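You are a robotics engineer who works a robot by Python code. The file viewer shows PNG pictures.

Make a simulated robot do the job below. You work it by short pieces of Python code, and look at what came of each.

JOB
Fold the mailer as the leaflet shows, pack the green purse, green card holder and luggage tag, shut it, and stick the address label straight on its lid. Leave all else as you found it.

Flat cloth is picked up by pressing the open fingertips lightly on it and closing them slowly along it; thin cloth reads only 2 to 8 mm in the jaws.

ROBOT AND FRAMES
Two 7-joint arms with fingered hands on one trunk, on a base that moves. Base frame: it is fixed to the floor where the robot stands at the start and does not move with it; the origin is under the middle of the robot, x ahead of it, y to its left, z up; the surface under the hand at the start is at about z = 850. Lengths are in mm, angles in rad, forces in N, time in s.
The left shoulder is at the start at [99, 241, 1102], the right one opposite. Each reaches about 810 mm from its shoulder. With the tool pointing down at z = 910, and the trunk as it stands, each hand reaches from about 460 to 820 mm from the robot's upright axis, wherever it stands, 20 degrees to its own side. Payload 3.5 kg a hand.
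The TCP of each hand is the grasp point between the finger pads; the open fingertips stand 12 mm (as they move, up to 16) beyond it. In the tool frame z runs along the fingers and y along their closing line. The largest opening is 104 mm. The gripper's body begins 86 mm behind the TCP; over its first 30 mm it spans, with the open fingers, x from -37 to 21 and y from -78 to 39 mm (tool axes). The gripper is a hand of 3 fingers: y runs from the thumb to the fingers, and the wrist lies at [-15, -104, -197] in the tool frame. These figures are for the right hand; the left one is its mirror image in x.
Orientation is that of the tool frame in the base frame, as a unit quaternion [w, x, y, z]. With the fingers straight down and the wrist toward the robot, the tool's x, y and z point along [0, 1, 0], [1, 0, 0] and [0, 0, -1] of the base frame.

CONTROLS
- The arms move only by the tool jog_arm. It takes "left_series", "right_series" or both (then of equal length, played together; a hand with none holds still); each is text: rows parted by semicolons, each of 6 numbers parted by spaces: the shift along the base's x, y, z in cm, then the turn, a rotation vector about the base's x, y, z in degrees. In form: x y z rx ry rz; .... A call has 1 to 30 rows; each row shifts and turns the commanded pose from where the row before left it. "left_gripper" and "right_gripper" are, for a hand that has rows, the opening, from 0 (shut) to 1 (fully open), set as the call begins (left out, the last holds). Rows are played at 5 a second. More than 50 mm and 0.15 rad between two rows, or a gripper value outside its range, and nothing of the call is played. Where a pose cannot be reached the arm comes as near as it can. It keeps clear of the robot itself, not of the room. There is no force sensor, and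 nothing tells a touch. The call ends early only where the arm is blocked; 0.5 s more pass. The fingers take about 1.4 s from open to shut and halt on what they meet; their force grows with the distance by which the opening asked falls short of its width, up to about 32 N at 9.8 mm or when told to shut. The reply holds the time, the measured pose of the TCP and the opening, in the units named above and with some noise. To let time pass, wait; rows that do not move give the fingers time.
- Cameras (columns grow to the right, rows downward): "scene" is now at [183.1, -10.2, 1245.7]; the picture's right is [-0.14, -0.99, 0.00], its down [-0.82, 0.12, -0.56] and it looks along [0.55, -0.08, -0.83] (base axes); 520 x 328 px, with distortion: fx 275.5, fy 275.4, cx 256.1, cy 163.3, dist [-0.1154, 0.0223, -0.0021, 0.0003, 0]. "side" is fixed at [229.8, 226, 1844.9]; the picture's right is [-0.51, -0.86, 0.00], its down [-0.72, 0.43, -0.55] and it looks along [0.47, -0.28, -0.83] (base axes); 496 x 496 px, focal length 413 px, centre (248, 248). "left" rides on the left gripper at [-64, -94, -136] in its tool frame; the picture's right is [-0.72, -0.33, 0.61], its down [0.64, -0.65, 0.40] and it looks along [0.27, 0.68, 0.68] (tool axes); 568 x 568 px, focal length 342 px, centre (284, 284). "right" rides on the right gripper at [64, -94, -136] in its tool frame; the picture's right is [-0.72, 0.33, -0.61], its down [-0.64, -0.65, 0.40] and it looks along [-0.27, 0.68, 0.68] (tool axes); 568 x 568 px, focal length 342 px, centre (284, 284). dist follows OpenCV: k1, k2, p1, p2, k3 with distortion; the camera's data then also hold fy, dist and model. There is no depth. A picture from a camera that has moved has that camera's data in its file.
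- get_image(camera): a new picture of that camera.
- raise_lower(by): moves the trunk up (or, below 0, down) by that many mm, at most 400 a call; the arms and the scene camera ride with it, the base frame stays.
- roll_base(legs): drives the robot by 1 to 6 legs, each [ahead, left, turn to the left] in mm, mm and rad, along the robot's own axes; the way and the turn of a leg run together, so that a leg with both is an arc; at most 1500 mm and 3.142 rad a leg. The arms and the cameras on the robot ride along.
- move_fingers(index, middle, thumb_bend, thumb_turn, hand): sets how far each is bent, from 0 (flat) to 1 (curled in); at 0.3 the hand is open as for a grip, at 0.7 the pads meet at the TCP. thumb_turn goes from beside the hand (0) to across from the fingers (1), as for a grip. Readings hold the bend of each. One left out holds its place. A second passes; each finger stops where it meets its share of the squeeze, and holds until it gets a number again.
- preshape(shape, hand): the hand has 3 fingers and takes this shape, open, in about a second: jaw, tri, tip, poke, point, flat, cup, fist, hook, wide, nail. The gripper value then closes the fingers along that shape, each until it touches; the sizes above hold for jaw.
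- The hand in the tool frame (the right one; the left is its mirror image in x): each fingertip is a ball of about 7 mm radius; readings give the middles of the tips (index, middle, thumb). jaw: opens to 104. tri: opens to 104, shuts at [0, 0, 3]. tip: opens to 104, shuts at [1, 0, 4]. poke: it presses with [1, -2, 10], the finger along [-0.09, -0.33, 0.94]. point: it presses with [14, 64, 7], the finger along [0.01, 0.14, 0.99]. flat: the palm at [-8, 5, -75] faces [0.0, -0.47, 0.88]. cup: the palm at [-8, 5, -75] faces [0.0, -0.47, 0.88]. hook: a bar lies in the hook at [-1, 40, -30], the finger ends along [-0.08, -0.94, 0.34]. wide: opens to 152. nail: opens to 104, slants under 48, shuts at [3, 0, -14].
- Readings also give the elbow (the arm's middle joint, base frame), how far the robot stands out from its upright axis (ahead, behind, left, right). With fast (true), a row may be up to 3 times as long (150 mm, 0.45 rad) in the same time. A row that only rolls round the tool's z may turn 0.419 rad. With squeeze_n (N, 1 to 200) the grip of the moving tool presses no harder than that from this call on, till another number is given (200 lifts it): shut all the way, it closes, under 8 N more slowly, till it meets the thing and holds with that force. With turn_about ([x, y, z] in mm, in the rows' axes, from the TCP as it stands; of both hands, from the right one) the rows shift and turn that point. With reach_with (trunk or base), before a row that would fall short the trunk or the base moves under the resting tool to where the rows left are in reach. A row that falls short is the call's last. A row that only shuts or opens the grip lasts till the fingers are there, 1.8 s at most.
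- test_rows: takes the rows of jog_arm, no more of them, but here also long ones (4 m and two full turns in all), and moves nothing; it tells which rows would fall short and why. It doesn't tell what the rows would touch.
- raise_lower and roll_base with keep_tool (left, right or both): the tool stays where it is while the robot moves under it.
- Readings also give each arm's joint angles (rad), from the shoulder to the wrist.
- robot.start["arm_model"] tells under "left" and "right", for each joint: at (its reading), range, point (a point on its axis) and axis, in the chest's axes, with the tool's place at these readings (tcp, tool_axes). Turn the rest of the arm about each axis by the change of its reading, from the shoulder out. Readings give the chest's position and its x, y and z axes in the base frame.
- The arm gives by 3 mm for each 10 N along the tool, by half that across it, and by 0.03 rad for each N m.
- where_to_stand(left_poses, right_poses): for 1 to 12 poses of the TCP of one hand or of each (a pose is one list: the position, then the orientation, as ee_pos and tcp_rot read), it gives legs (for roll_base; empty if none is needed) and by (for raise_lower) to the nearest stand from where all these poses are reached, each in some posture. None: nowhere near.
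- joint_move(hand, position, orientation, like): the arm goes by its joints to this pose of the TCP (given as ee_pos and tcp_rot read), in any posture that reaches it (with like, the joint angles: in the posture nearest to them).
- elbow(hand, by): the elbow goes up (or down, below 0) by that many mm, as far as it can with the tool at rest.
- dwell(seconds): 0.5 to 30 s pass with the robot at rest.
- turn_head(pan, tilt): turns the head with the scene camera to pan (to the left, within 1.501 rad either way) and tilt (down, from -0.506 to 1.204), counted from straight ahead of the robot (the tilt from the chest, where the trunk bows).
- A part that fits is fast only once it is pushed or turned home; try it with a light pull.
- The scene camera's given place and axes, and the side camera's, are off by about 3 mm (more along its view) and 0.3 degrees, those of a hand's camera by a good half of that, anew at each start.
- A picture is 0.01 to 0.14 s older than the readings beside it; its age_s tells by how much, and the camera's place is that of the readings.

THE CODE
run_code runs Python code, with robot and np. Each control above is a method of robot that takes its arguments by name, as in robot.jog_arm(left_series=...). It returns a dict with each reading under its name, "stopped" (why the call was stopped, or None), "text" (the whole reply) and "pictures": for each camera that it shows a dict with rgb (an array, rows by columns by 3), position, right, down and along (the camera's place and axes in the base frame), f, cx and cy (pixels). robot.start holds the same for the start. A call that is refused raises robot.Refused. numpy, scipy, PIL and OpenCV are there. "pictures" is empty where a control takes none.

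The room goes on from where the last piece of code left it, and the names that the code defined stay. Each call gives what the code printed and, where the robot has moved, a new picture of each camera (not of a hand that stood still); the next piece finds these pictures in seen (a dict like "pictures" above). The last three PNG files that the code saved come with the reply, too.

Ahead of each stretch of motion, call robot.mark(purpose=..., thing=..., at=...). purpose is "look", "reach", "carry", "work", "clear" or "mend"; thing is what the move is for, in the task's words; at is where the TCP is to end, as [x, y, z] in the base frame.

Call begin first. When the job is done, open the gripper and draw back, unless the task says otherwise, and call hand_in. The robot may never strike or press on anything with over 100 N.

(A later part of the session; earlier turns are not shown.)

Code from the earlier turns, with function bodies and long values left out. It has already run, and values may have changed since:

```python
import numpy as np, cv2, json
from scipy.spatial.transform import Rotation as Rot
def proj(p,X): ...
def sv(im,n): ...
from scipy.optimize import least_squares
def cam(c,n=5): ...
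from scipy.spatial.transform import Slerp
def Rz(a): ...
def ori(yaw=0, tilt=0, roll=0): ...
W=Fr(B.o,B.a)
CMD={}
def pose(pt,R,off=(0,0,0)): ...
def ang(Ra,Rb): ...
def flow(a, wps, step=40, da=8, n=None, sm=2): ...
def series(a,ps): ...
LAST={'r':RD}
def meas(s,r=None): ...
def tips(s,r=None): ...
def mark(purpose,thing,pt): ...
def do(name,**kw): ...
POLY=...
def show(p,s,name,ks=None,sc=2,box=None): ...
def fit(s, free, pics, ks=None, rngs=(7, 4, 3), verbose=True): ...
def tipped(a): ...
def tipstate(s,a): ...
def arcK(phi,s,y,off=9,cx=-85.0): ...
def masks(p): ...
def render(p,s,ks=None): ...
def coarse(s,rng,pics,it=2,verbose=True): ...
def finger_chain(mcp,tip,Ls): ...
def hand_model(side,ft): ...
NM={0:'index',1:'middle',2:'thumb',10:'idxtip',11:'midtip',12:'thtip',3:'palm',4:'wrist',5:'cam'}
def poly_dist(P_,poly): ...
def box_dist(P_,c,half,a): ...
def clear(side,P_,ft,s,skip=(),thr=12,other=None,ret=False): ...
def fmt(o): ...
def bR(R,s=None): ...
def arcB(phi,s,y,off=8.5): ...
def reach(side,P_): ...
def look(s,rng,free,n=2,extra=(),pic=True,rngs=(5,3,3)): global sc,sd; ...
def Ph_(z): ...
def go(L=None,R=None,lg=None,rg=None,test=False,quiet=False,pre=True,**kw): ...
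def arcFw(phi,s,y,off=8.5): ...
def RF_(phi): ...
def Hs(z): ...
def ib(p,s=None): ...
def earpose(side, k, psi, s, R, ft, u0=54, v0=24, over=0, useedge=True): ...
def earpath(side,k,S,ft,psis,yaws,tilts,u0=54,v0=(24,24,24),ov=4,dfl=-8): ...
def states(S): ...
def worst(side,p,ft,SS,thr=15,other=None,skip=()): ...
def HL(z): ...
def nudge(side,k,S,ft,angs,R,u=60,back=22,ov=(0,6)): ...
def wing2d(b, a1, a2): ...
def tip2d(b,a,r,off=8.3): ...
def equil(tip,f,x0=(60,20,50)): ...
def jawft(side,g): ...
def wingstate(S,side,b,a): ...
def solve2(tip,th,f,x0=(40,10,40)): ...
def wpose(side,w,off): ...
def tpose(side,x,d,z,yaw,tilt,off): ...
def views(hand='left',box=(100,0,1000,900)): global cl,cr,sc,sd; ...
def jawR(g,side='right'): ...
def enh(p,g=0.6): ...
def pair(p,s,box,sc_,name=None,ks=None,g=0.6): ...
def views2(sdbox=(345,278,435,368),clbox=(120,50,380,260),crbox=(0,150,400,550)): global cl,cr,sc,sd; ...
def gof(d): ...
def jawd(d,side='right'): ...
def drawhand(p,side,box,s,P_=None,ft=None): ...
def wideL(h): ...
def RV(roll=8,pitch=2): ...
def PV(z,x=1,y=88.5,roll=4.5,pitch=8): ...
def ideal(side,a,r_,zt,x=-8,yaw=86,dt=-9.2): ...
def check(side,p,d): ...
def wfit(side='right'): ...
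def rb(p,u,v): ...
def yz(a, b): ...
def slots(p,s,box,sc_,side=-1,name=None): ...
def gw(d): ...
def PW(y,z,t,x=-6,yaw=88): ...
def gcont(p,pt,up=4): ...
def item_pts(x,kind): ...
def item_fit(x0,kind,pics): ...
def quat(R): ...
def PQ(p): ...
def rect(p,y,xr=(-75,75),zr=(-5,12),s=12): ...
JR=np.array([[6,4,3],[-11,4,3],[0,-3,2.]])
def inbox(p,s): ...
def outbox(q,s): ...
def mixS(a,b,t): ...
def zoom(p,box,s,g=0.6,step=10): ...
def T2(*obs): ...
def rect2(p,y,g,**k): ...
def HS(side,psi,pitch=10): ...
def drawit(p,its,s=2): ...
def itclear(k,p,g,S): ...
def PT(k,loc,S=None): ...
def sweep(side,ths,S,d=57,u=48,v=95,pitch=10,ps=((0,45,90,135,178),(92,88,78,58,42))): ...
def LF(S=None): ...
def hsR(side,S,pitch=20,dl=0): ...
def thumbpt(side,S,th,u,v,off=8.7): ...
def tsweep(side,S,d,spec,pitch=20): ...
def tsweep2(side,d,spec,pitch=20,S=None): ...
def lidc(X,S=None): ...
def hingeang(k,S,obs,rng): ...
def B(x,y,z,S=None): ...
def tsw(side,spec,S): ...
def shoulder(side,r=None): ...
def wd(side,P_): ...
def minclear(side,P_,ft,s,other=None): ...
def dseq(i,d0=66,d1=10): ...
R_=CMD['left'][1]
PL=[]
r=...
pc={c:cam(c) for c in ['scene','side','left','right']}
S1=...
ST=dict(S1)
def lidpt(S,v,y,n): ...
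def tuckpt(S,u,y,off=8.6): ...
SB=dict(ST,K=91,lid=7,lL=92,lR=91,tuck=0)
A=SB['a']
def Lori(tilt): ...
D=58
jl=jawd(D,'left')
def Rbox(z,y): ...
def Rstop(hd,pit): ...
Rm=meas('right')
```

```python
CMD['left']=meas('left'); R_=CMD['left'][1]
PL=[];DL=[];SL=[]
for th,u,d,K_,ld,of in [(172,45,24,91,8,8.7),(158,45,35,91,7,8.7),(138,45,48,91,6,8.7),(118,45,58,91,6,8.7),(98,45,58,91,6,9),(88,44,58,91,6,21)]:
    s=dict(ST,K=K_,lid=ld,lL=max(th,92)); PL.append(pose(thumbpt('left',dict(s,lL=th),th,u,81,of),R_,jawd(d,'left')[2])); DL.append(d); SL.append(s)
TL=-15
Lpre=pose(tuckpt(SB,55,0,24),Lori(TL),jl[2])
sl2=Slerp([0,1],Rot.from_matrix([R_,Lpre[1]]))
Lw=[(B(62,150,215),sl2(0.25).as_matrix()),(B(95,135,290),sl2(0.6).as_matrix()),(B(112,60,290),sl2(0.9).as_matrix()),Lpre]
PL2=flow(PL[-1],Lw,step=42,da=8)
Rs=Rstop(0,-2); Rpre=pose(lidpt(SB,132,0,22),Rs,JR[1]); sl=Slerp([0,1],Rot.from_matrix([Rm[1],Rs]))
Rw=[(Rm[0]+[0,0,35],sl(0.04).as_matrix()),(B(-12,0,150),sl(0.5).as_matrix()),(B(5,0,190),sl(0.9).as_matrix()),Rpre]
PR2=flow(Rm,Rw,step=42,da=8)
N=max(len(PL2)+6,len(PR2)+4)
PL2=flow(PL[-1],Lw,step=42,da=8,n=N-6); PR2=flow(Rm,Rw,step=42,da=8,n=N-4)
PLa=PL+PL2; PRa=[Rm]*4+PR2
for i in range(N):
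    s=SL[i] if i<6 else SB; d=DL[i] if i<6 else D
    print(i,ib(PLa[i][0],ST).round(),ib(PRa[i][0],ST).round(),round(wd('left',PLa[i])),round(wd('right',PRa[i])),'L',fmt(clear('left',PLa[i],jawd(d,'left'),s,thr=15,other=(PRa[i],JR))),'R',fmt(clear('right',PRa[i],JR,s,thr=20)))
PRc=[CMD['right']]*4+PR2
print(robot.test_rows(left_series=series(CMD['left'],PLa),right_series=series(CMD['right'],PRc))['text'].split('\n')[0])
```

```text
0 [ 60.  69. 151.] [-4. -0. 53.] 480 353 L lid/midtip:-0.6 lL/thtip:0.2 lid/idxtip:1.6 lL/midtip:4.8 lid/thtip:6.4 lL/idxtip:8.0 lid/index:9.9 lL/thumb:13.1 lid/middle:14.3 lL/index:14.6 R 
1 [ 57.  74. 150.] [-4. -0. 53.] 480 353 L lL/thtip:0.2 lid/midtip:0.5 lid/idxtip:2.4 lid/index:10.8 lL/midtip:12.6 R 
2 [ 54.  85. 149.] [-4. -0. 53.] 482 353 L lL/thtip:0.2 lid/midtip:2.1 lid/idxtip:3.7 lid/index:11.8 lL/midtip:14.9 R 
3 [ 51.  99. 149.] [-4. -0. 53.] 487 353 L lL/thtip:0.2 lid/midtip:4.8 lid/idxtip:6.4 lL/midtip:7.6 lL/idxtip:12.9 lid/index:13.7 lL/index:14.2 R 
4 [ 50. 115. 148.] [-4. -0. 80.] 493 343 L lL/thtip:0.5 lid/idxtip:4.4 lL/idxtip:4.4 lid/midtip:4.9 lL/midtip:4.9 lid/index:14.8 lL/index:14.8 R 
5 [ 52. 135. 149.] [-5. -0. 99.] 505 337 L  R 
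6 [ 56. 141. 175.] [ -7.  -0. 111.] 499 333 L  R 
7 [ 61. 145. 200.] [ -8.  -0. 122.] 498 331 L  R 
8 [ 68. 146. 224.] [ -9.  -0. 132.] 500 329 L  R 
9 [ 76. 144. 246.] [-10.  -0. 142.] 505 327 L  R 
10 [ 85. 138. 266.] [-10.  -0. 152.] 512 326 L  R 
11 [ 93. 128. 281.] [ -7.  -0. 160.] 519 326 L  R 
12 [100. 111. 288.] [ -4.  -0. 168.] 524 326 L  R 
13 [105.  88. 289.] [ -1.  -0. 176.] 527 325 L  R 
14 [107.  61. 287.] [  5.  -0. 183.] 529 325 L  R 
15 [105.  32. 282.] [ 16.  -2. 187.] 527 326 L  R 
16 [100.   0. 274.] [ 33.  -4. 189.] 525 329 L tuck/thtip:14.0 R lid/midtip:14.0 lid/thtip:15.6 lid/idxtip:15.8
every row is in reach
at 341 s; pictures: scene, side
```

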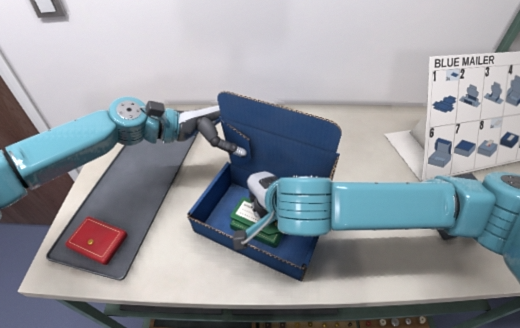

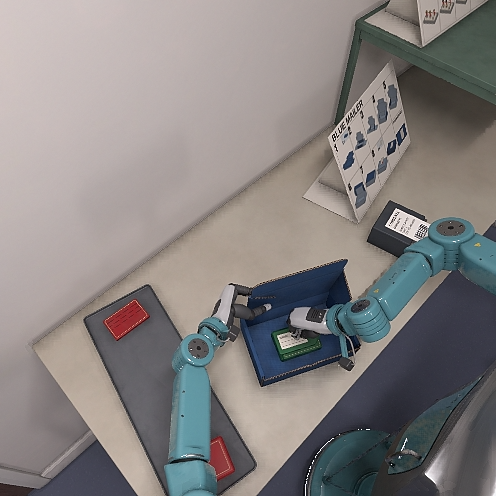

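```python
N=17; PR2=flow(Rm,Rw,step=42,da=8,n=N-5); PRc=[CMD['right']]*5+PR2
print(max(ang(a[1],b[1]) for a,b in zip(PRc[:-1],PRc[1:])))
if max(ang(a[1],b[1]) for a,b in zip(PRc[:-1],PRc[1:]))>8.5:
    N=18; PR2=flow(Rm,Rw,step=42,da=8,n=N-5); PRc=[CMD['right']]*5+PR2; PLa=PL+flow(PL[-1],Lw,step=42,da=8,n=N-6)
mark('reach','tuck flap of the mailer',PLa[-1][0])
r=go(L=PLa,R=PRc,lg=gw(D),squeeze_n=200)
pc={c:cam(c) for c in ['scene','side','left','right']}
S1=fit(dict(SB),['x','y','a','K','lid','lL','tuck','lR','F'],[pc['side'],pc['scene'],pc['right'],pc['left']])
print(lidc(tips('left'),S1), lidc(tips('right'),S1))
pair(pc['side'],S1,(170,226,370,426),4,'b.png');
```

```text
8.504768046490854
left T [ 45.2  25.9 271.9] ypr [-25.7 -15.3  -0. ] err [ 1.3  2.1 -2.1] aerr [0.1 0.3 0.2] gap 44.2 bend [0.54, 0.53, 0.53, 1.0]
   tips [[66.9, 8.9, 260.6], [74.0, 24.1, 260.9], [18.1, 38.9, 277.2]] q [2.082, 0.007, -1.758, 1.1, 1.775, -1.283, 0.646]
right T [-19.2  52.2 188.7] ypr [-125.3 -170.5  -88.5] err [-0.7  2.8  0.2] aerr [-0.   0.6  0. ] gap 0.2 bend [0.71, 0.72, 0.75, 1.0]
   tips [[-14.8, 51.6, 182.7], [-17.5, 51.1, 199.1], [-18.8, 52.1, 190.0]] q [1.768, 0.028, -2.264, 2.155, -0.106, -1.944, 0.634]
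379 medres 0.24 {'x': '-47.2+-0.2', 'y': '67.8+-0.2', 'a': '-25.9+-0.1', 'K': '90.7+-0.8', 'lid': '6.2+-1.2', 'lL': '93.6+-0.4', 'tuck': '-3.0+-0.4', 'lR': '91.4+-0.9', 'F': '84.4+-1.0'}
[[181.   -3.2 -74.6]
 [181.3  13.6 -74.4]
 [204.3   2.5 -19.9]] [[114.6  -0.4  26.1]
 [131.1  -2.1  26.4]
 [122.3  -1.8  29. ]]
at 345 s; pictures: scene, right, left, side, b.png
```

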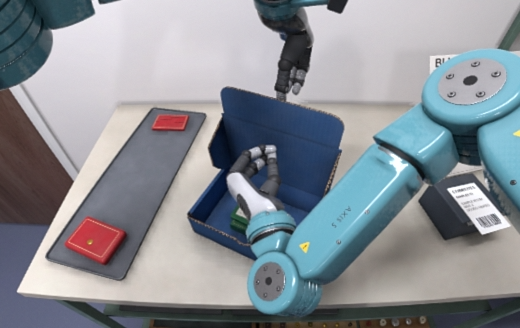

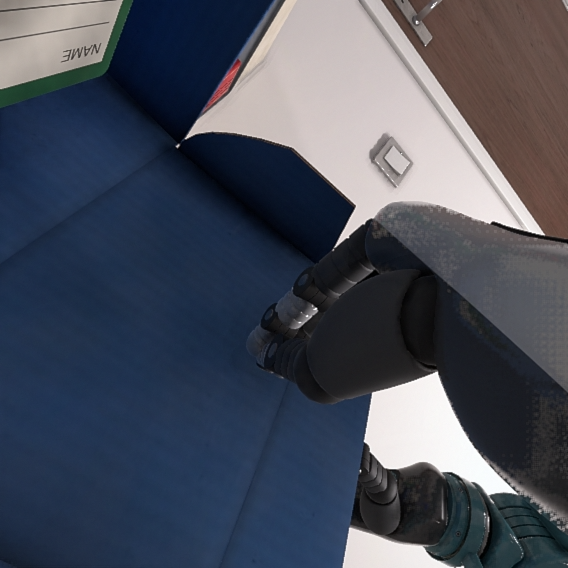

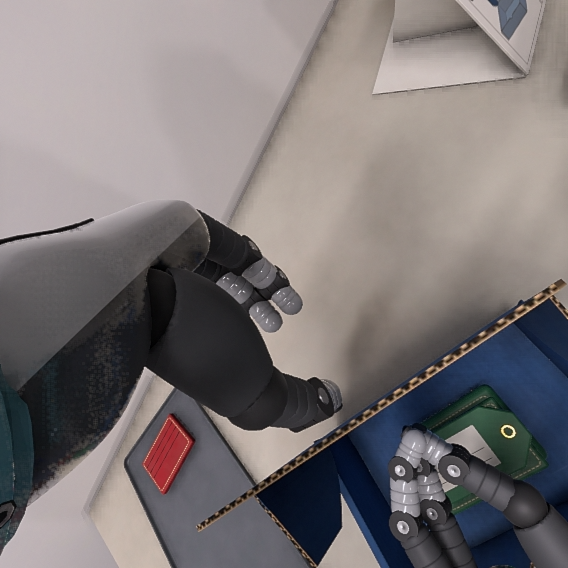

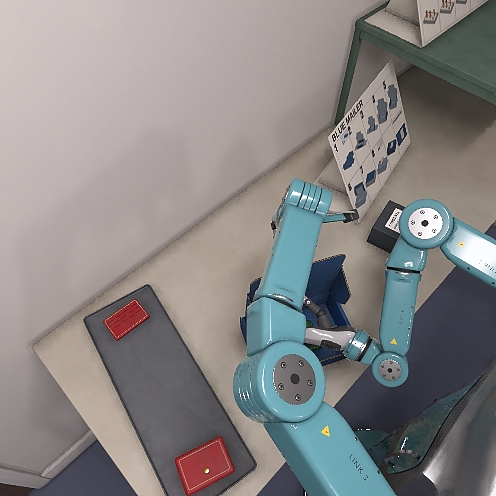

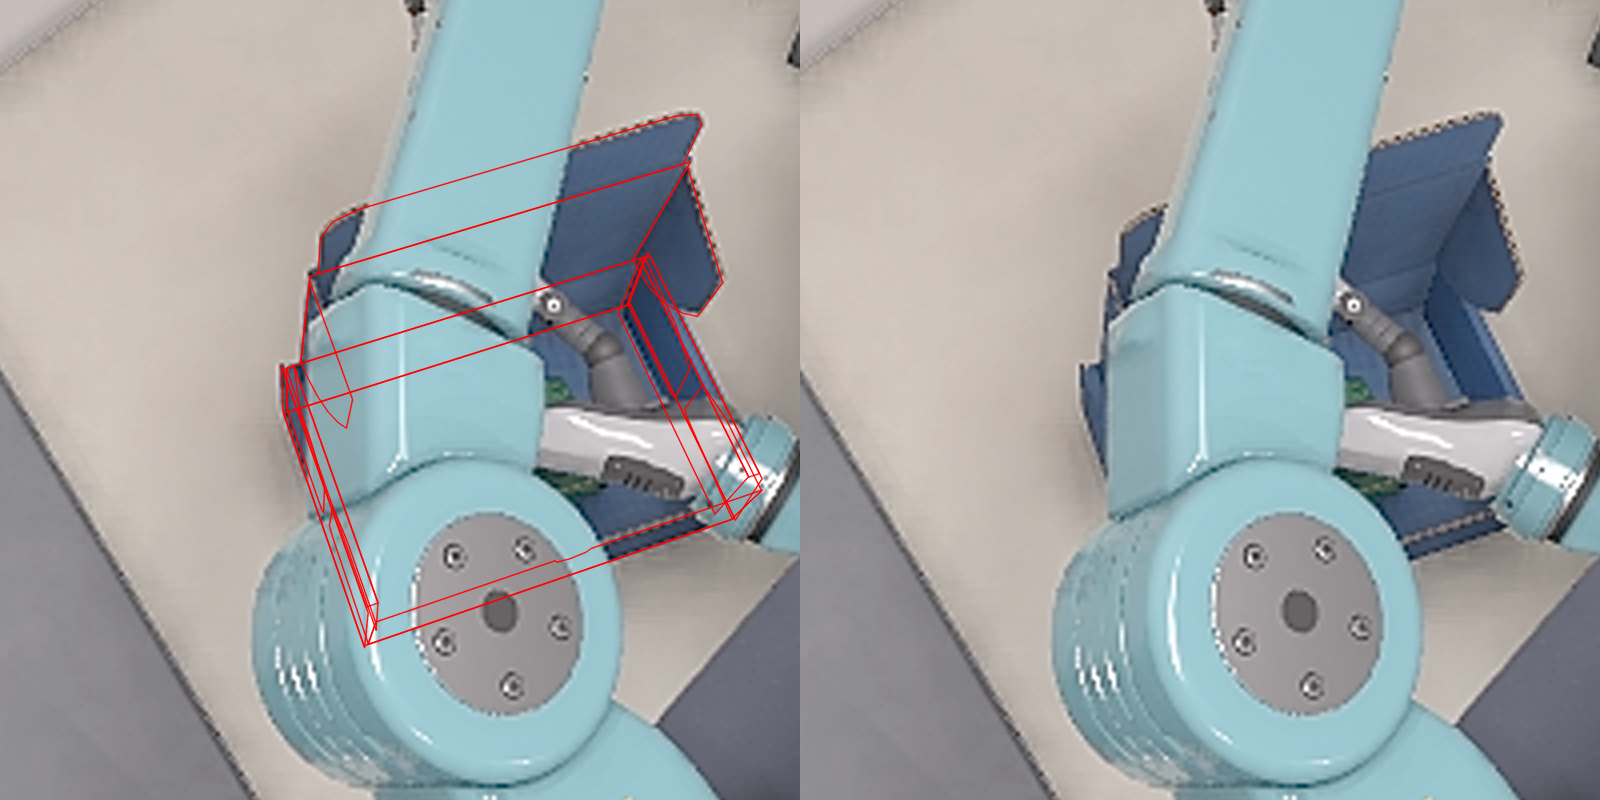

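```python
ST=dict(S1,tuck=0); SB=dict(ST); CMD['left']=meas('left'); CMD['right']=meas('right')
jl=np.array(LAST['r']['left_fingertips']); JRm=np.array(LAST['r']['right_fingertips']); print(jl,JRm)
Rs=CMD['right'][1]
PL=[];PR=[]
for th,u,of,v,n in [(0,56,13,133,10),(4,56,8.6,133,9),(18,54,8.6,131.5,9),(34,52,8.6,130,9),(51,49,8.6,128.5,9),(68,46,8.6,127,9),(85,44,8.6,126,9)]:
    s=dict(SB,tuck=th); PL.append(pose(tuckpt(s,u,0,of),Lori(TL),jl[2])); PR.append(pose(lidpt(SB,v,-1,n),Rs,JRm[1]))
    print(th,fmt(clear('left',PL[-1],jl,s,thr=8,other=(PR[-1],JRm))),'|',fmt(clear('right',PR[-1],JRm,s,thr=8)))
mark('work','tuck flap of the mailer',PL[-1][0])
r=go(L=PL,R=PR)
pc={c:cam(c) for c in ['scene','side','left','right']}
S1=fit(dict(SB,tuck=82,K=88,lid=10),['x','y','a','K','lid','lL','tuck','lR','F'],[pc['side'],pc['scene'],pc['right'],pc['left']])
print(lidc(tips('left'),S1), lidc(tips('right'),S1))
sv(np.hstack([show(enh(pc['scene'],0.6),S1,None,sc=4,box=(170,60,370,300))[:960],show(enh(pc['left'],0.6),S1,None,sc=2)[176:]]),'a.png')
```

```text
[[ -5.9  29.    3.8]
 [ 10.9  28.7   3.6]
 [  0.  -30.4   2.8]] [[  6.1   1.5   4.1]
 [-10.3  -0.3   2.3]
 [ -1.3   0.1   0.5]]
0 tuck/thtip:3.0 tuck/thumb:7.9 | lid/idxtip:1.7 lid/midtip:2.0 lid/thtip:4.1
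4 tuck/thtip:-0.4 tuck/thumb:6.7 | lid/idxtip:0.7 lid/midtip:1.0 lid/thtip:3.1
18 tuck/thtip:0.1 | lid/idxtip:0.7 lid/midtip:1.0 lid/thtip:3.1
34 tuck/thtip:0.1 | lid/idxtip:0.7 lid/midtip:1.0 lid/thtip:3.1
51 tuck/thtip:0.1 | lid/idxtip:0.7 lid/midtip:1.0 lid/thtip:3.1
68 tuck/thtip:0.1 lid/midtip:7.3 tuck/midtip:7.3 lid/idxtip:7.5 tuck/idxtip:7.5 | lid/idxtip:0.7 lid/midtip:1.0 lid/thtip:3.1
85 tuck/thtip:0.1 lid/midtip:3.5 lid/idxtip:3.7 tuck/midtip:7.4 tuck/idxtip:7.8 | lid/idxtip:0.7 lid/midtip:1.0 lid/thtip:3.1
left T [ -7.   45.5 225.3] ypr [-25.5 -15.3  -0.2] err [ 0.8 -3.2  2.4] aerr [-0.1  0.3  0.4] gap 43.3 bend [0.54, 0.53, 0.54, 1.0]
   tips [[14.8, 28.5, 214.0], [21.8, 43.7, 214.2], [-33.5, 59.8, 231.2]] q [2.087, 0.161, -1.836, 1.51, 1.684, -1.159, 0.904]
right T [ -3.7  45.  184.7] ypr [-121.  -174.6  -88.3] err [-1.1 -0.4 -1. ] aerr [ 0.  -0.2  0.2] gap 0.2 bend [0.71, 0.72, 0.75, 1.0]
   tips [[0.8, 44.5, 178.7], [-2.0, 43.9, 195.1], [-3.2, 44.9, 186.0]] q [1.587, 0.185, -2.129, 2.115, -0.318, -1.834, 0.415]
258 medres 0.95 {'x': '-46.6+-0.8', 'y': '68.0+-0.4', 'a': '-24.9+-0.1', 'K': '66.1+-0.7', 'lid': '41.6+-0.8', 'lL': '98.6+-1.0', 'tuck': '60.7+-0.9', 'lR': '83.2+-0.3', 'F': '54.0+-1.2'}
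[[151.1 -10.  -13.4]
 [151.4   6.8 -13.4]
 [184.8  -1.9  35.7]] [[123.4  -1.4  15.8]
 [139.7  -3.1  13. ]
 [131.5  -2.7  17.3]]
at 347 s; pictures: scene, right, left, side, a.png
```

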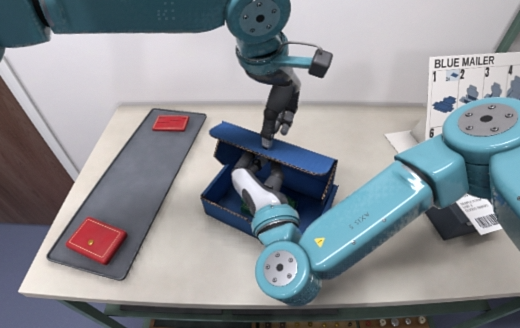

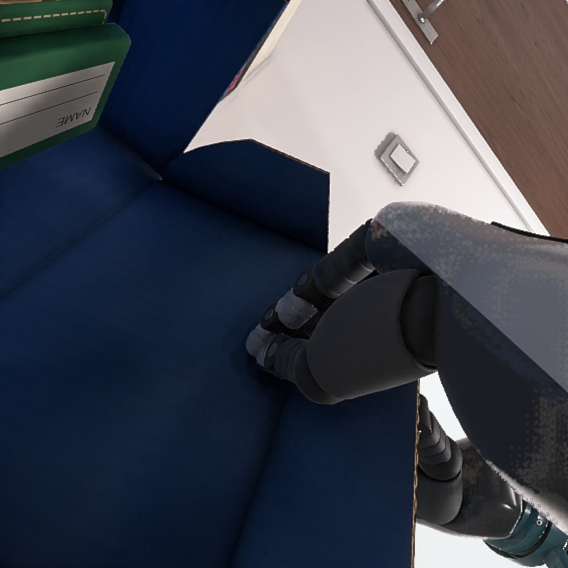

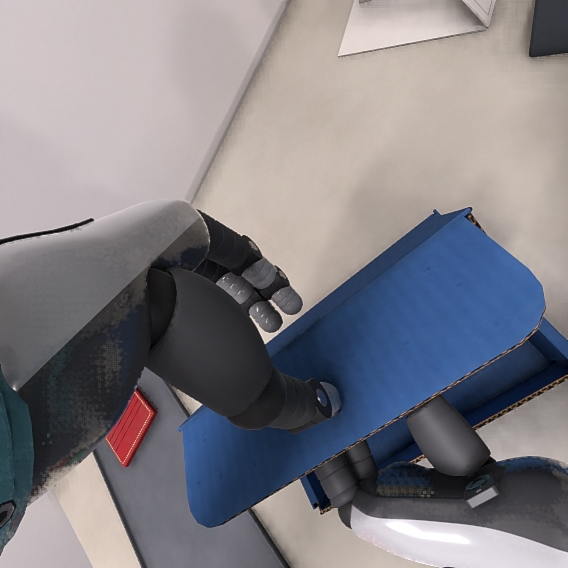

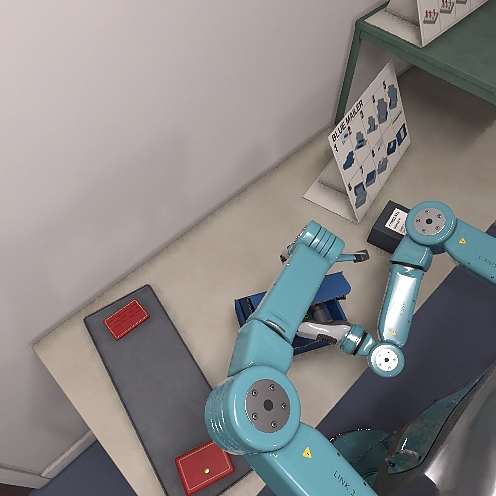

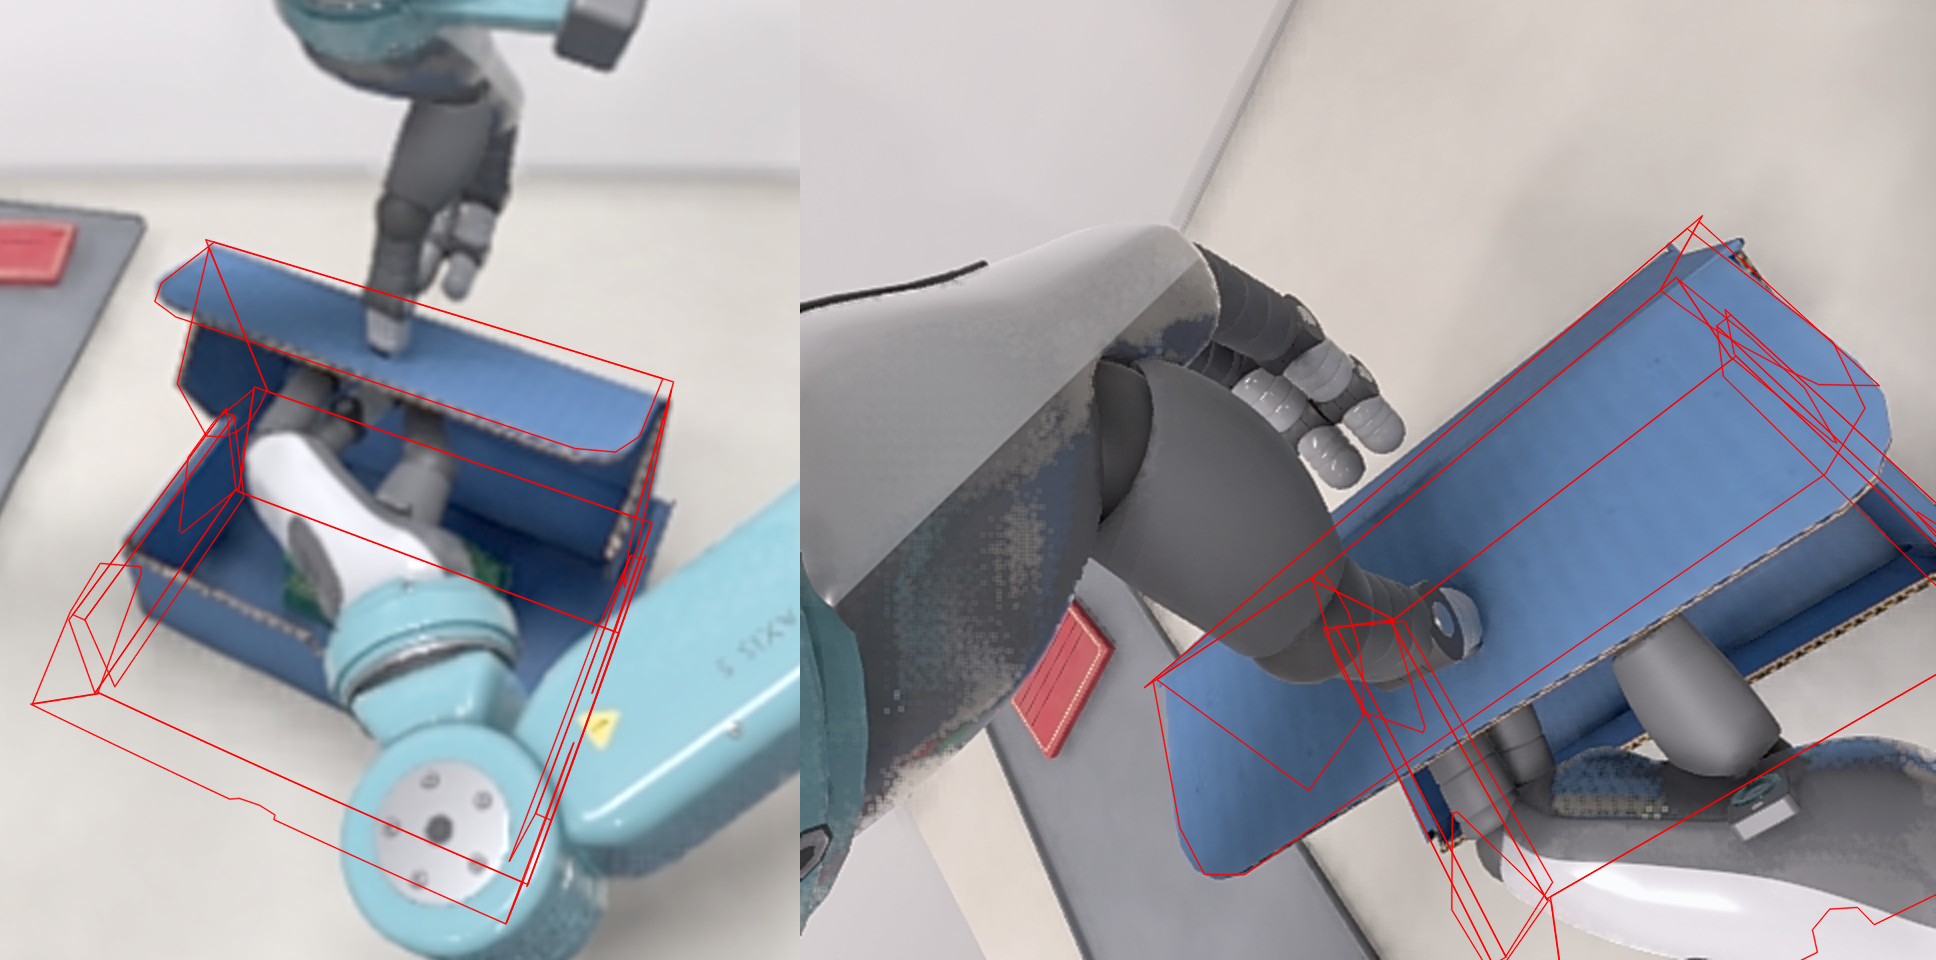

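```python
def fitpts(S,free,obs):
    x0=np.array([S[k] for k in free],float)
    def rs(x):
        s=dict(S,**dict(zip(free,x))); o=[]
        for p,k,loc,uv in obs: o+=list(proj(p,W.w(PT(k,[*loc,0],s))[None])[0]-np.array(uv))
        return np.r_[o,(x-x0)/60]
    so=least_squares(rs,x0); print(so.fun.round(1)); return dict(S,**dict(zip(free,so.x)))
print(POLY['F'],POLY['tuck'],POLY['lL'])
res=[]
for sh in (30,40,50,60):
    c=B(sh,0,0,SB); s0=dict(SB,x=c[0],y=c[1],K=87,lid=10+sh*0.45,tuck=82-sh*0.5)
    res.append(fit(s0,['x','y','a','K','lid','lL','tuck','lR','F'],[pc['side'],pc['scene'],pc['right'],pc['left']]))
```

```text
[(0, -118.5), (71, -118.5), (71, -11), (64, -9), (60.5, 0), (64, 9), (71, 11), (71, 118.5), (0, 118.5)] [(0, -105), (45, -105), (59.5, -99), (65.3, -85), (65.3, 85), (59.5, 99), (45, 105), (0, 105)] [(0, -2.5), (12, -5), (25, -12), (40, -27), (53, -47), (62.2, -67), (62.2, -122.5), (0, -143.5)]
582 medres 0.33 {'x': '-5.9+-0.2', 'y': '47.4+-0.1', 'a': '-27.6+-0.1', 'K': '90.7+-0.2', 'lid': '25.4+-0.2', 'lL': '92.4+-0.8', 'tuck': '48.9+-0.5', 'lR': '85.4+-0.8', 'F': '65.2+-0.4'}
587 medres 0.35 {'x': '-5.9+-0.2', 'y': '47.4+-0.1', 'a': '-27.6+-0.1', 'K': '90.7+-0.2', 'lid': '25.4+-0.2', 'lL': '92.4+-0.8', 'tuck': '48.8+-0.5', 'lR': '83.2+-0.6', 'F': '83.9+-1.0'}
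589 medres 0.36 {'x': '-6.0+-0.2', 'y': '47.4+-0.1', 'a': '-27.6+-0.1', 'K': '90.7+-0.2', 'lid': '25.4+-0.2', 'lL': '92.4+-0.8', 'tuck': '48.9+-0.5', 'lR': '81.4+-0.3', 'F': '83.9+-1.0'}
590 medres 0.34 {'x': '-6.0+-0.2', 'y': '47.3+-0.1', 'a': '-27.6+-0.1', 'K': '90.6+-0.2', 'lid': '25.4+-0.2', 'lL': '92.1+-0.8', 'tuck': '50.6+-0.4', 'lR': '81.7+-0.4', 'F': '83.7+-1.2'}
at 347 s; pictures: none, as the robot has not moved
```

```python
S1=fit(dict(res[-1],lR=91),['x','y','a','K','lid','lL','tuck','lR','F','pit'],[pc['side'],pc['scene'],pc['right'],pc['left']],rngs=(4,3,2))
def tuckc(X,S):
    o,av,ay,an=LF(S); t=np.radians(S['tuck']); e=np.cos(t)*av+np.sin(t)*an; n=np.sin(t)*av-np.cos(t)*an; X=np.atleast_2d(X)-(o+150*av); return np.c_[X@e,X@ay,X@n].round(1)
print(lidc(tips('left'),S1), lidc(tips('right'),S1), tuckc(tips('left'),S1))
sv(np.hstack([show(enh(pc['scene'],0.6),S1,None,sc=4,box=(170,60,370,300))[:960],show(enh(pc['left'],0.6),S1,None,sc=2)[176:]]),'a.png')
sv(show(enh(pc['right'],0.5),S1,None,sc=2),'b.png')
```

```text
530 medres 0.33 {'x': '-5.5+-0.2', 'y': '47.4+-0.1', 'a': '-27.6+-0.1', 'K': '90.6+-0.2', 'lid': '24.9+-0.3', 'lL': '91.8+-1.7', 'tuck': '48.3+-0.5', 'lR': '85.3+-0.9', 'F': '84.8+-0.7', 'pit': '-0.6+-0.2'}
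[[148.1  -7.3 -18.7]
 [148.7   9.5 -18. ]
 [188.8  -1.9  25.2]] [[125.1   0.3  14.6]
 [140.8  -1.5   9.4]
 [133.3  -1.2  14.8]] [[-15.2  -7.3  11. ]
 [-14.4   9.5  11. ]
 [ 44.6  -1.9  12.2]]
at 347 s; pictures: a.png, b.png
```

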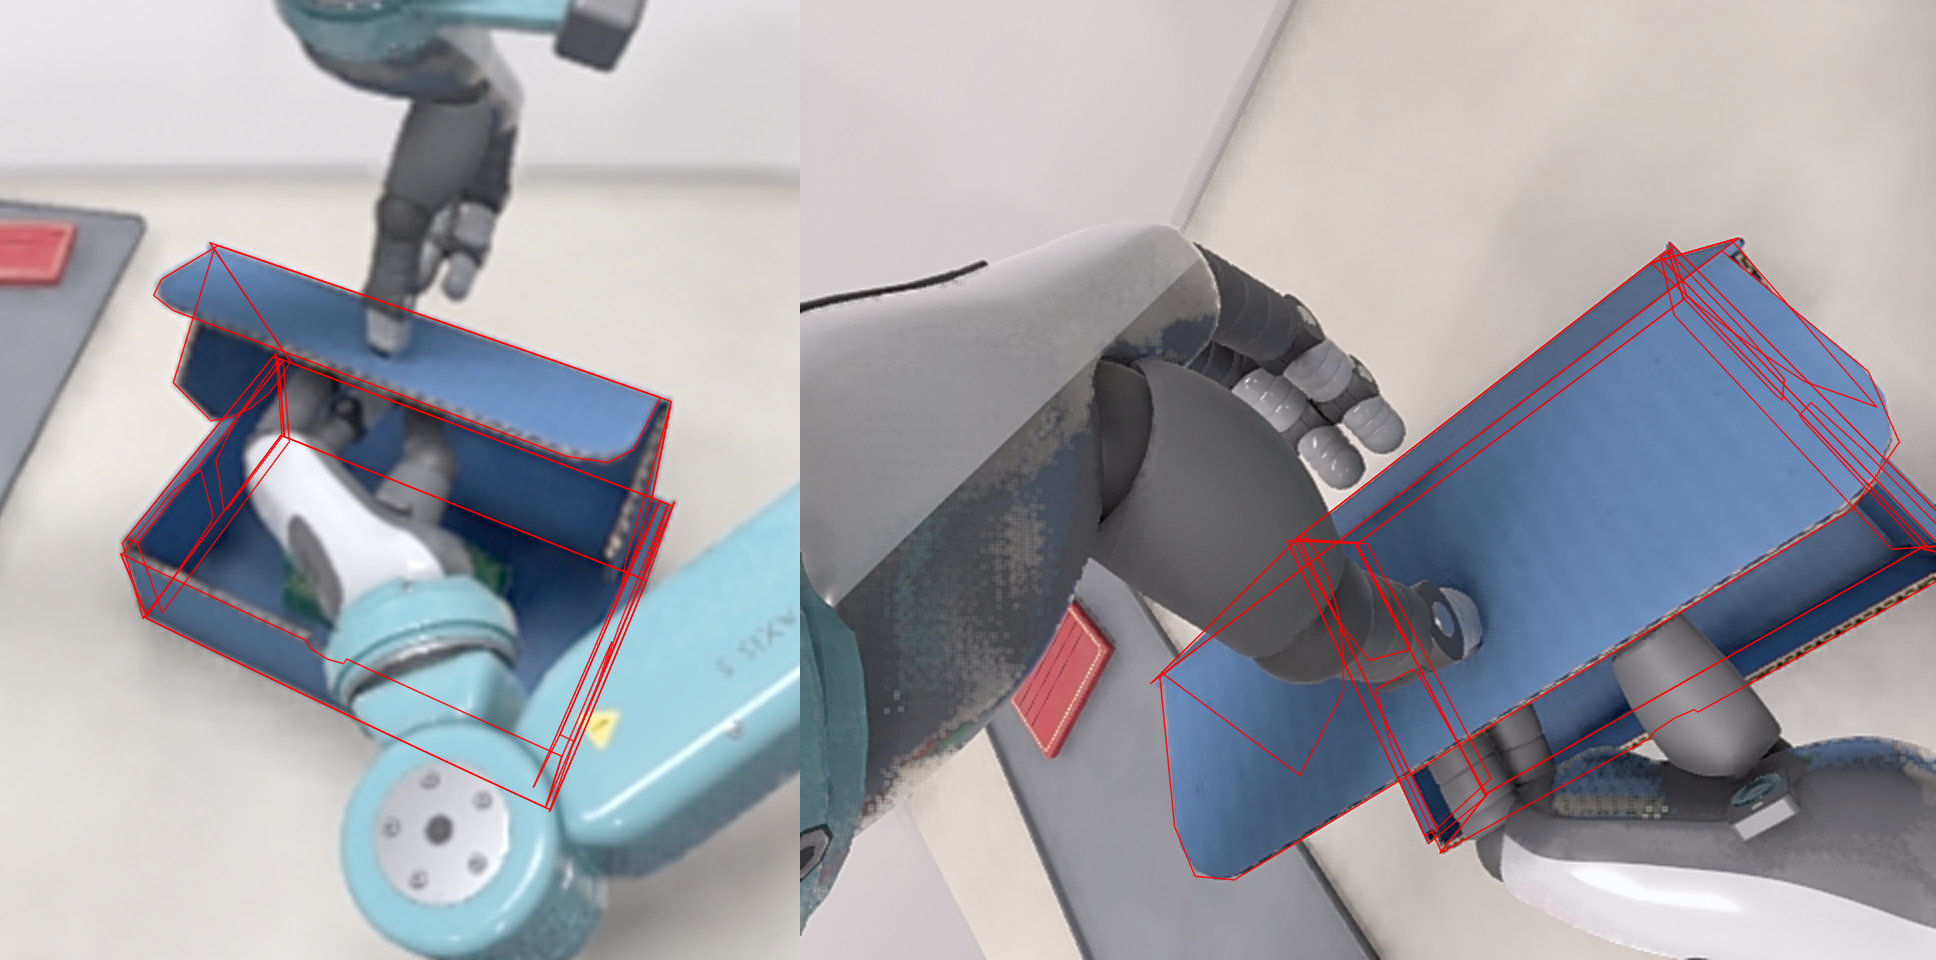

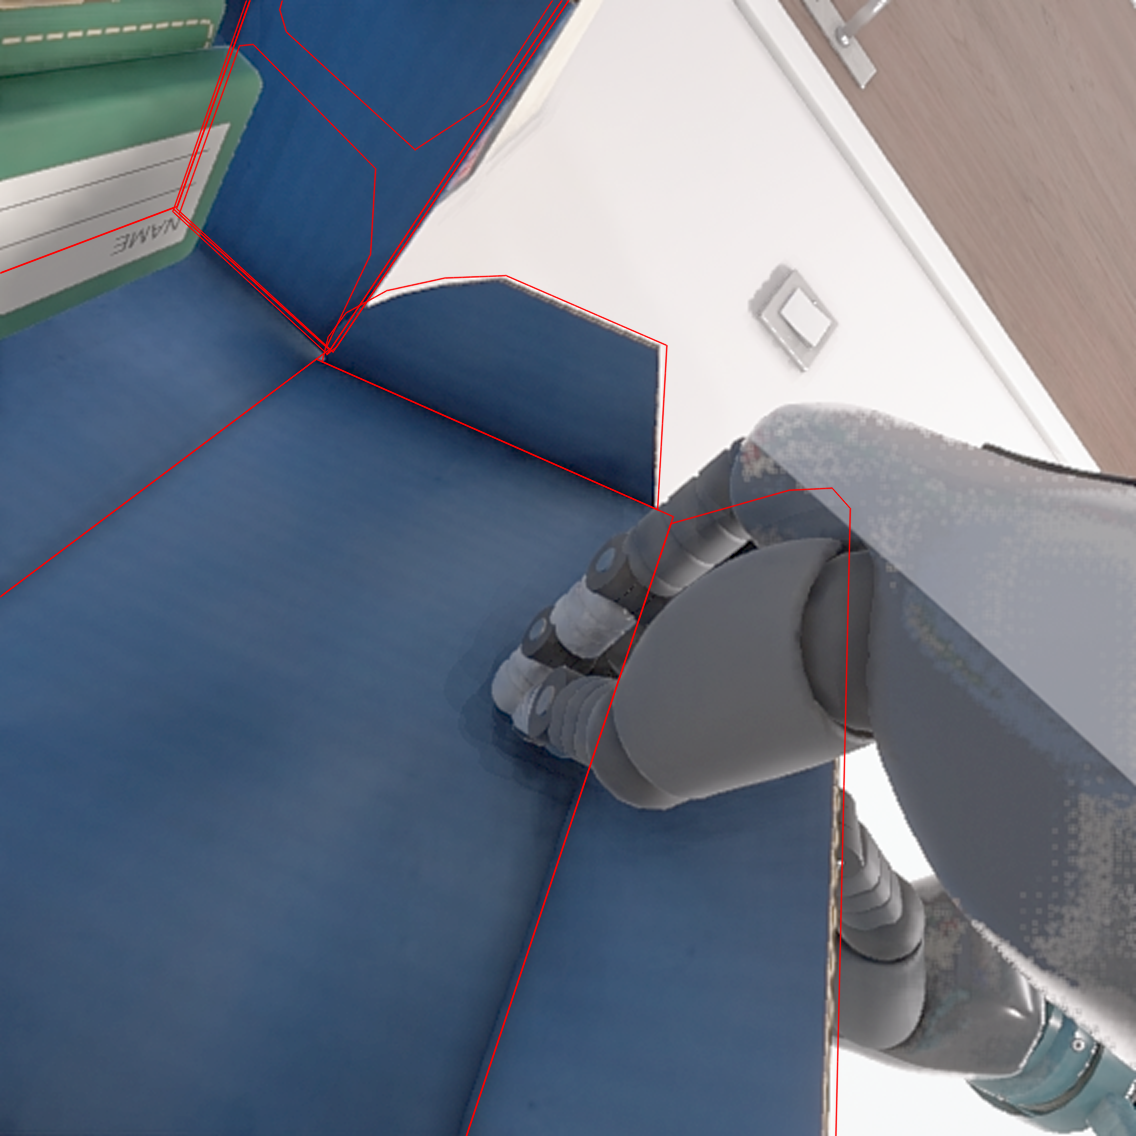

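```python
ST=dict(S1,pit=0,lR=91,lid=25.4); A=ST['a']; CMD['left']=meas('left'); CMD['right']=meas('right')
jl=np.array(LAST['r']['left_fingertips']); JRm=np.array(LAST['r']['right_fingertips'])
print(tuckc(tips('left'),ST)[2],lidc(tips('right'),ST)[1])
PL=[];PR=[];SS=[]
for lean,th,u,of,v,pit in [(22,52,44.5,11.5,139,-3),(17,56,44,11,136,-4),(12,63,43.5,10.5,132,-5),(8,72,43,10,127,-6),(6.5,82,42.5,9.5,122,-6),(6.5,91,42,9.5,118,-6)]:
    s=dict(ST,lid=lean-0.6,tuck=th); SS.append(s)
    PL.append(pose(tuckpt(s,u,-1,of),Lori(TL),jl[2])); PR.append(pose(lidpt(s,v,-1.5,9.2),Rstop(1,pit),JRm[1]))
    print(th,ib(PL[-1][0],ST).round(),fmt(clear('left',PL[-1],jl,s,thr=8,other=(PR[-1],JRm))),'|',fmt(clear('right',PR[-1],JRm,s,thr=12)))
go(L=PL,R=PR,test=True)
```

```text
[45.9 -1.9 12.5] [141.9  -1.5  10.1]
52 [ 10.  -3. 229.] tuck/thtip:3.0 | lid/midtip:1.2 lid/idxtip:4.9 lid/thtip:5.3 tuck/midtip:6.3 tuck/middle:8.8 lid/middle:9.6
56 [ 23.  -2. 233.] tuck/thtip:2.5 | lid/midtip:1.2 lid/idxtip:3.2 lid/thtip:4.5 tuck/midtip:8.8 lid/middle:9.9 tuck/middle:11.5
63 [ 36.  -2. 234.] tuck/thtip:2.0 | lid/midtip:1.2 lid/idxtip:1.4 lid/thtip:3.6 lid/middle:10.1
72 [ 45.  -2. 232.] tuck/thtip:1.5 | lid/idxtip:0.0 lid/midtip:1.2 lid/thtip:2.8 F/cam:5.7 sR/cam:7.7 iR/cam:7.8 oR/cam:8.7 FR/cam:9.0 lid/middle:10.2
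82 [ 47.  -2. 226.] tuck/thtip:1.0 lid/midtip:5.9 lid/idxtip:6.1 tuck/midtip:7.9 | lid/idxtip:-0.4 F/cam:0.9 lid/midtip:1.2 sR/cam:2.3 iR/cam:2.4 lid/thtip:2.6 oR/cam:3.9 FR/cam:4.5 lid/middle:10.2
91 [ 46.  -2. 219.] tuck/thtip:1.0 lid/midtip:4.5 lid/idxtip:4.7 | F/cam:-3.1 sR/cam:-1.3 iR/cam:-1.2 lid/idxtip:-0.4 oR/cam:0.5 FR/cam:0.8 lid/midtip:1.2 lid/thtip:2.6 lid/middle:10.2
every row is in reach
left fingertips at the last pose, as now bent (base frame): [[602.0, -104.0, 1057.0], [606.0, -88.0, 1057.0], [548.0, -84.0, 1074.0]]
right fingertips at the last pose, as now bent (base frame): [[591.0, -93.0, 1023.0], [587.0, -95.0, 1039.0], [587.0, -95.0, 1030.0]]
at 347 s; pictures: scene, side
```

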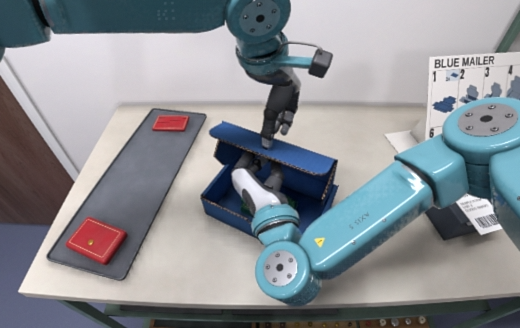

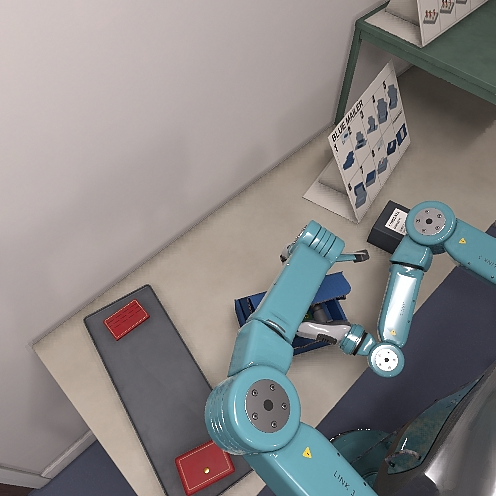

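```python
def Rstop2(hd,pit,rl): return Rstop(hd,pit)@Rz(rl)
for pit,rl in ((-1,0),(-1,8),(-1,-8),(-3,-12),(-3,12),(2,0)):
    s=SS[-1]; P_=pose(lidpt(s,119,-1.5,9.2),Rstop2(1,pit,rl),JRm[1]); print(pit,rl,fmt(clear('right',P_,JRm,s,thr=22)))
print(hand_model('right',JRm)[-6:], NM)
```

```text
-1 0 lid/idxtip:1.0 lid/midtip:1.2 lid/thtip:3.4 lid/middle:10.1 F/cam:11.7 sR/cam:13.9 iR/cam:14.0 tuck/middle:14.1 oR/cam:14.5 FR/cam:14.6 lid/index:15.5 lid/thumb:18.9 tuck/midtip:21.1
-1 8 F/cam:-1.3 lid/idxtip:1.0 lid/midtip:1.2 lid/thtip:3.4 sR/cam:7.8 iR/cam:7.9 FR/cam:8.9 lid/middle:9.9 tuck/middle:9.9 oR/cam:10.8 lid/index:15.4 tuck/midtip:19.0 lid/thumb:19.1 tuck/palm:20.6
-1 -8 lid/idxtip:1.0 lid/midtip:1.2 lid/thtip:3.3 lid/middle:10.3 lid/index:15.5 tuck/middle:18.3 lid/thumb:18.6
-3 -12 lid/idxtip:0.4 lid/midtip:1.2 lid/thtip:3.0 lid/middle:10.4 lid/index:14.9 lid/thumb:18.0
-3 12 F/cam:-13.0 lid/idxtip:0.5 lid/midtip:1.2 lid/thtip:3.1 sR/cam:5.3 iR/cam:5.4 FR/cam:7.5 tuck/middle:9.9 lid/middle:10.0 oR/cam:10.2 lid/index:14.9 tuck/midtip:18.3 lid/thumb:18.6 tuck/palm:21.6
2 0 lid/midtip:1.2 lid/idxtip:1.9 lid/thtip:3.8 lid/middle:10.1 tuck/middle:11.0 lid/index:16.3 lid/thumb:19.6 tuck/palm:19.7 F/cam:20.4 tuck/midtip:20.6
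[[  44.5  -88.5 -146.1    7.     5. ]
 [  49.4  -91.6 -146.3    7.     5. ]
 [  54.3  -94.7 -146.5    7.     5. ]
 [  59.2  -97.8 -146.6    7.     5. ]
 [  64.1 -100.9 -146.8    7.     5. ]
 [  69.  -104.  -147.     7.     5. ]] {0: 'index', 1: 'middle', 2: 'thumb', 10: 'idxtip', 11: 'midtip', 12: 'thtip', 3: 'palm', 4: 'wrist', 5: 'cam'}
at 347 s; pictures: none, as the robot has not moved
```

```python
PL=[];PR=[];SS=[]
for i,(lean,th,u,of,v) in enumerate([(22,52,45,11.5,139),(17,56,44.5,11,136),(12,63,44,10.5,132),(8,72,43.5,10,127),(6.5,82,43,9.5,122),(6.5,91,42.5,9.5,118)]):
    s=dict(ST,lid=lean-0.6,tuck=th); SS.append(s)
    PL.append(pose(tuckpt(s,u,-1,of),Lori(TL),jl[2])); PR.append(pose(lidpt(s,v,-1.5,9.4),Rstop2(1,-1.5,-min(10,2.5*(i+1))),JRm[1]))
    print(th,fmt(clear('left',PL[-1],jl,s,thr=8,other=(PR[-1],JRm))),'|',fmt(clear('right',PR[-1],JRm,s,thr=12)))
mark('work','tuck flap of the mailer',PL[-1][0])
r=go(L=PL,R=PR)
pc={c:cam(c) for c in ['scene','side','left','right']}
S1=fit(dict(SS[-1]),['x','y','a','K','lid','lL','tuck','lR','F'],[pc['side'],pc['scene'],pc['right'],pc['left']])
print(lidc(tips('left'),S1), lidc(tips('right'),S1), tuckc(tips('left'),S1))
sv(np.hstack([show(enh(pc['scene'],0.6),S1,None,sc=4,box=(170,60,370,300))[:960],show(enh(pc['left'],0.6),S1,None,sc=2)[176:]]),'a.png')
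```

```text
52 tuck/thtip:3.0 | lid/midtip:1.4 lid/idxtip:5.5 lid/thtip:5.7 tuck/midtip:6.5 tuck/middle:9.3 lid/middle:10.0
56 tuck/thtip:2.5 | lid/midtip:1.4 lid/idxtip:4.1 lid/thtip:5.0 tuck/midtip:8.9 lid/middle:10.4
63 tuck/thtip:2.0 | lid/midtip:1.4 lid/idxtip:2.6 lid/thtip:4.3 lid/middle:10.6
72 tuck/thtip:1.5 lid/midtip:7.8 tuck/midtip:7.8 lid/idxtip:8.0 | lid/midtip:1.4 lid/idxtip:1.5 lid/thtip:3.7 lid/middle:10.6
82 tuck/thtip:1.0 lid/midtip:5.4 lid/idxtip:5.6 tuck/midtip:7.4 tuck/idxtip:7.8 | lid/idxtip:1.0 lid/midtip:1.4 lid/thtip:3.5 lid/middle:10.6
91 tuck/thtip:1.0 lid/midtip:4.0 lid/idxtip:4.2 | lid/idxtip:1.0 lid/midtip:1.4 lid/thtip:3.5 lid/middle:10.6
left T [ 33.7  25.3 219.2] ypr [-27.7 -14.8   0.1] err [-0.2  1.4  0.1] aerr [-0.  -0.2 -0.1] gap 43.2 bend [0.54, 0.53, 0.55, 1.0]
   tips [[54.9, 7.5, 208.1], [62.5, 22.5, 208.4], [6.1, 39.9, 223.0]] q [2.014, 0.049, -1.81, 1.243, 1.698, -1.173, 0.716]
right T [ 38.6  20.  180. ] ypr [163.  -99.6 -79.8] err [ 0.  -0.9  2.1] aerr [-0.2 -0.1  0.1] gap 0.2 bend [0.71, 0.72, 0.75, 1.0]
   tips [[42.6, 18.4, 173.9], [41.0, 20.5, 190.3], [39.1, 20.1, 181.3]] q [1.618, 0.295, -2.072, 2.058, -0.209, -1.634, 0.269]
264 medres 0.91 {'x': '-5.4+-0.5', 'y': '46.3+-0.3', 'a': '-25.7+-0.1', 'K': '71.3+-0.6', 'lid': '32.9+-0.8', 'lL': '66.5+-1.5', 'tuck': '74.7+-0.9', 'lR': '85.2+-0.4', 'F': '81.7+-0.6'}
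[[142.5  -8.8  -6.9]
 [142.7   8.   -7.3]
 [171.2  -0.8  45.6]] [[113.2  -4.3  16.8]
 [129.6  -3.1  15. ]
 [121.3  -4.3  18.7]] [[-8.7 -8.8 -5.4]
 [-9.   8.  -5.1]
 [49.6 -0.8  8.4]]
at 349 s; pictures: scene, right, left, side, a.png
```

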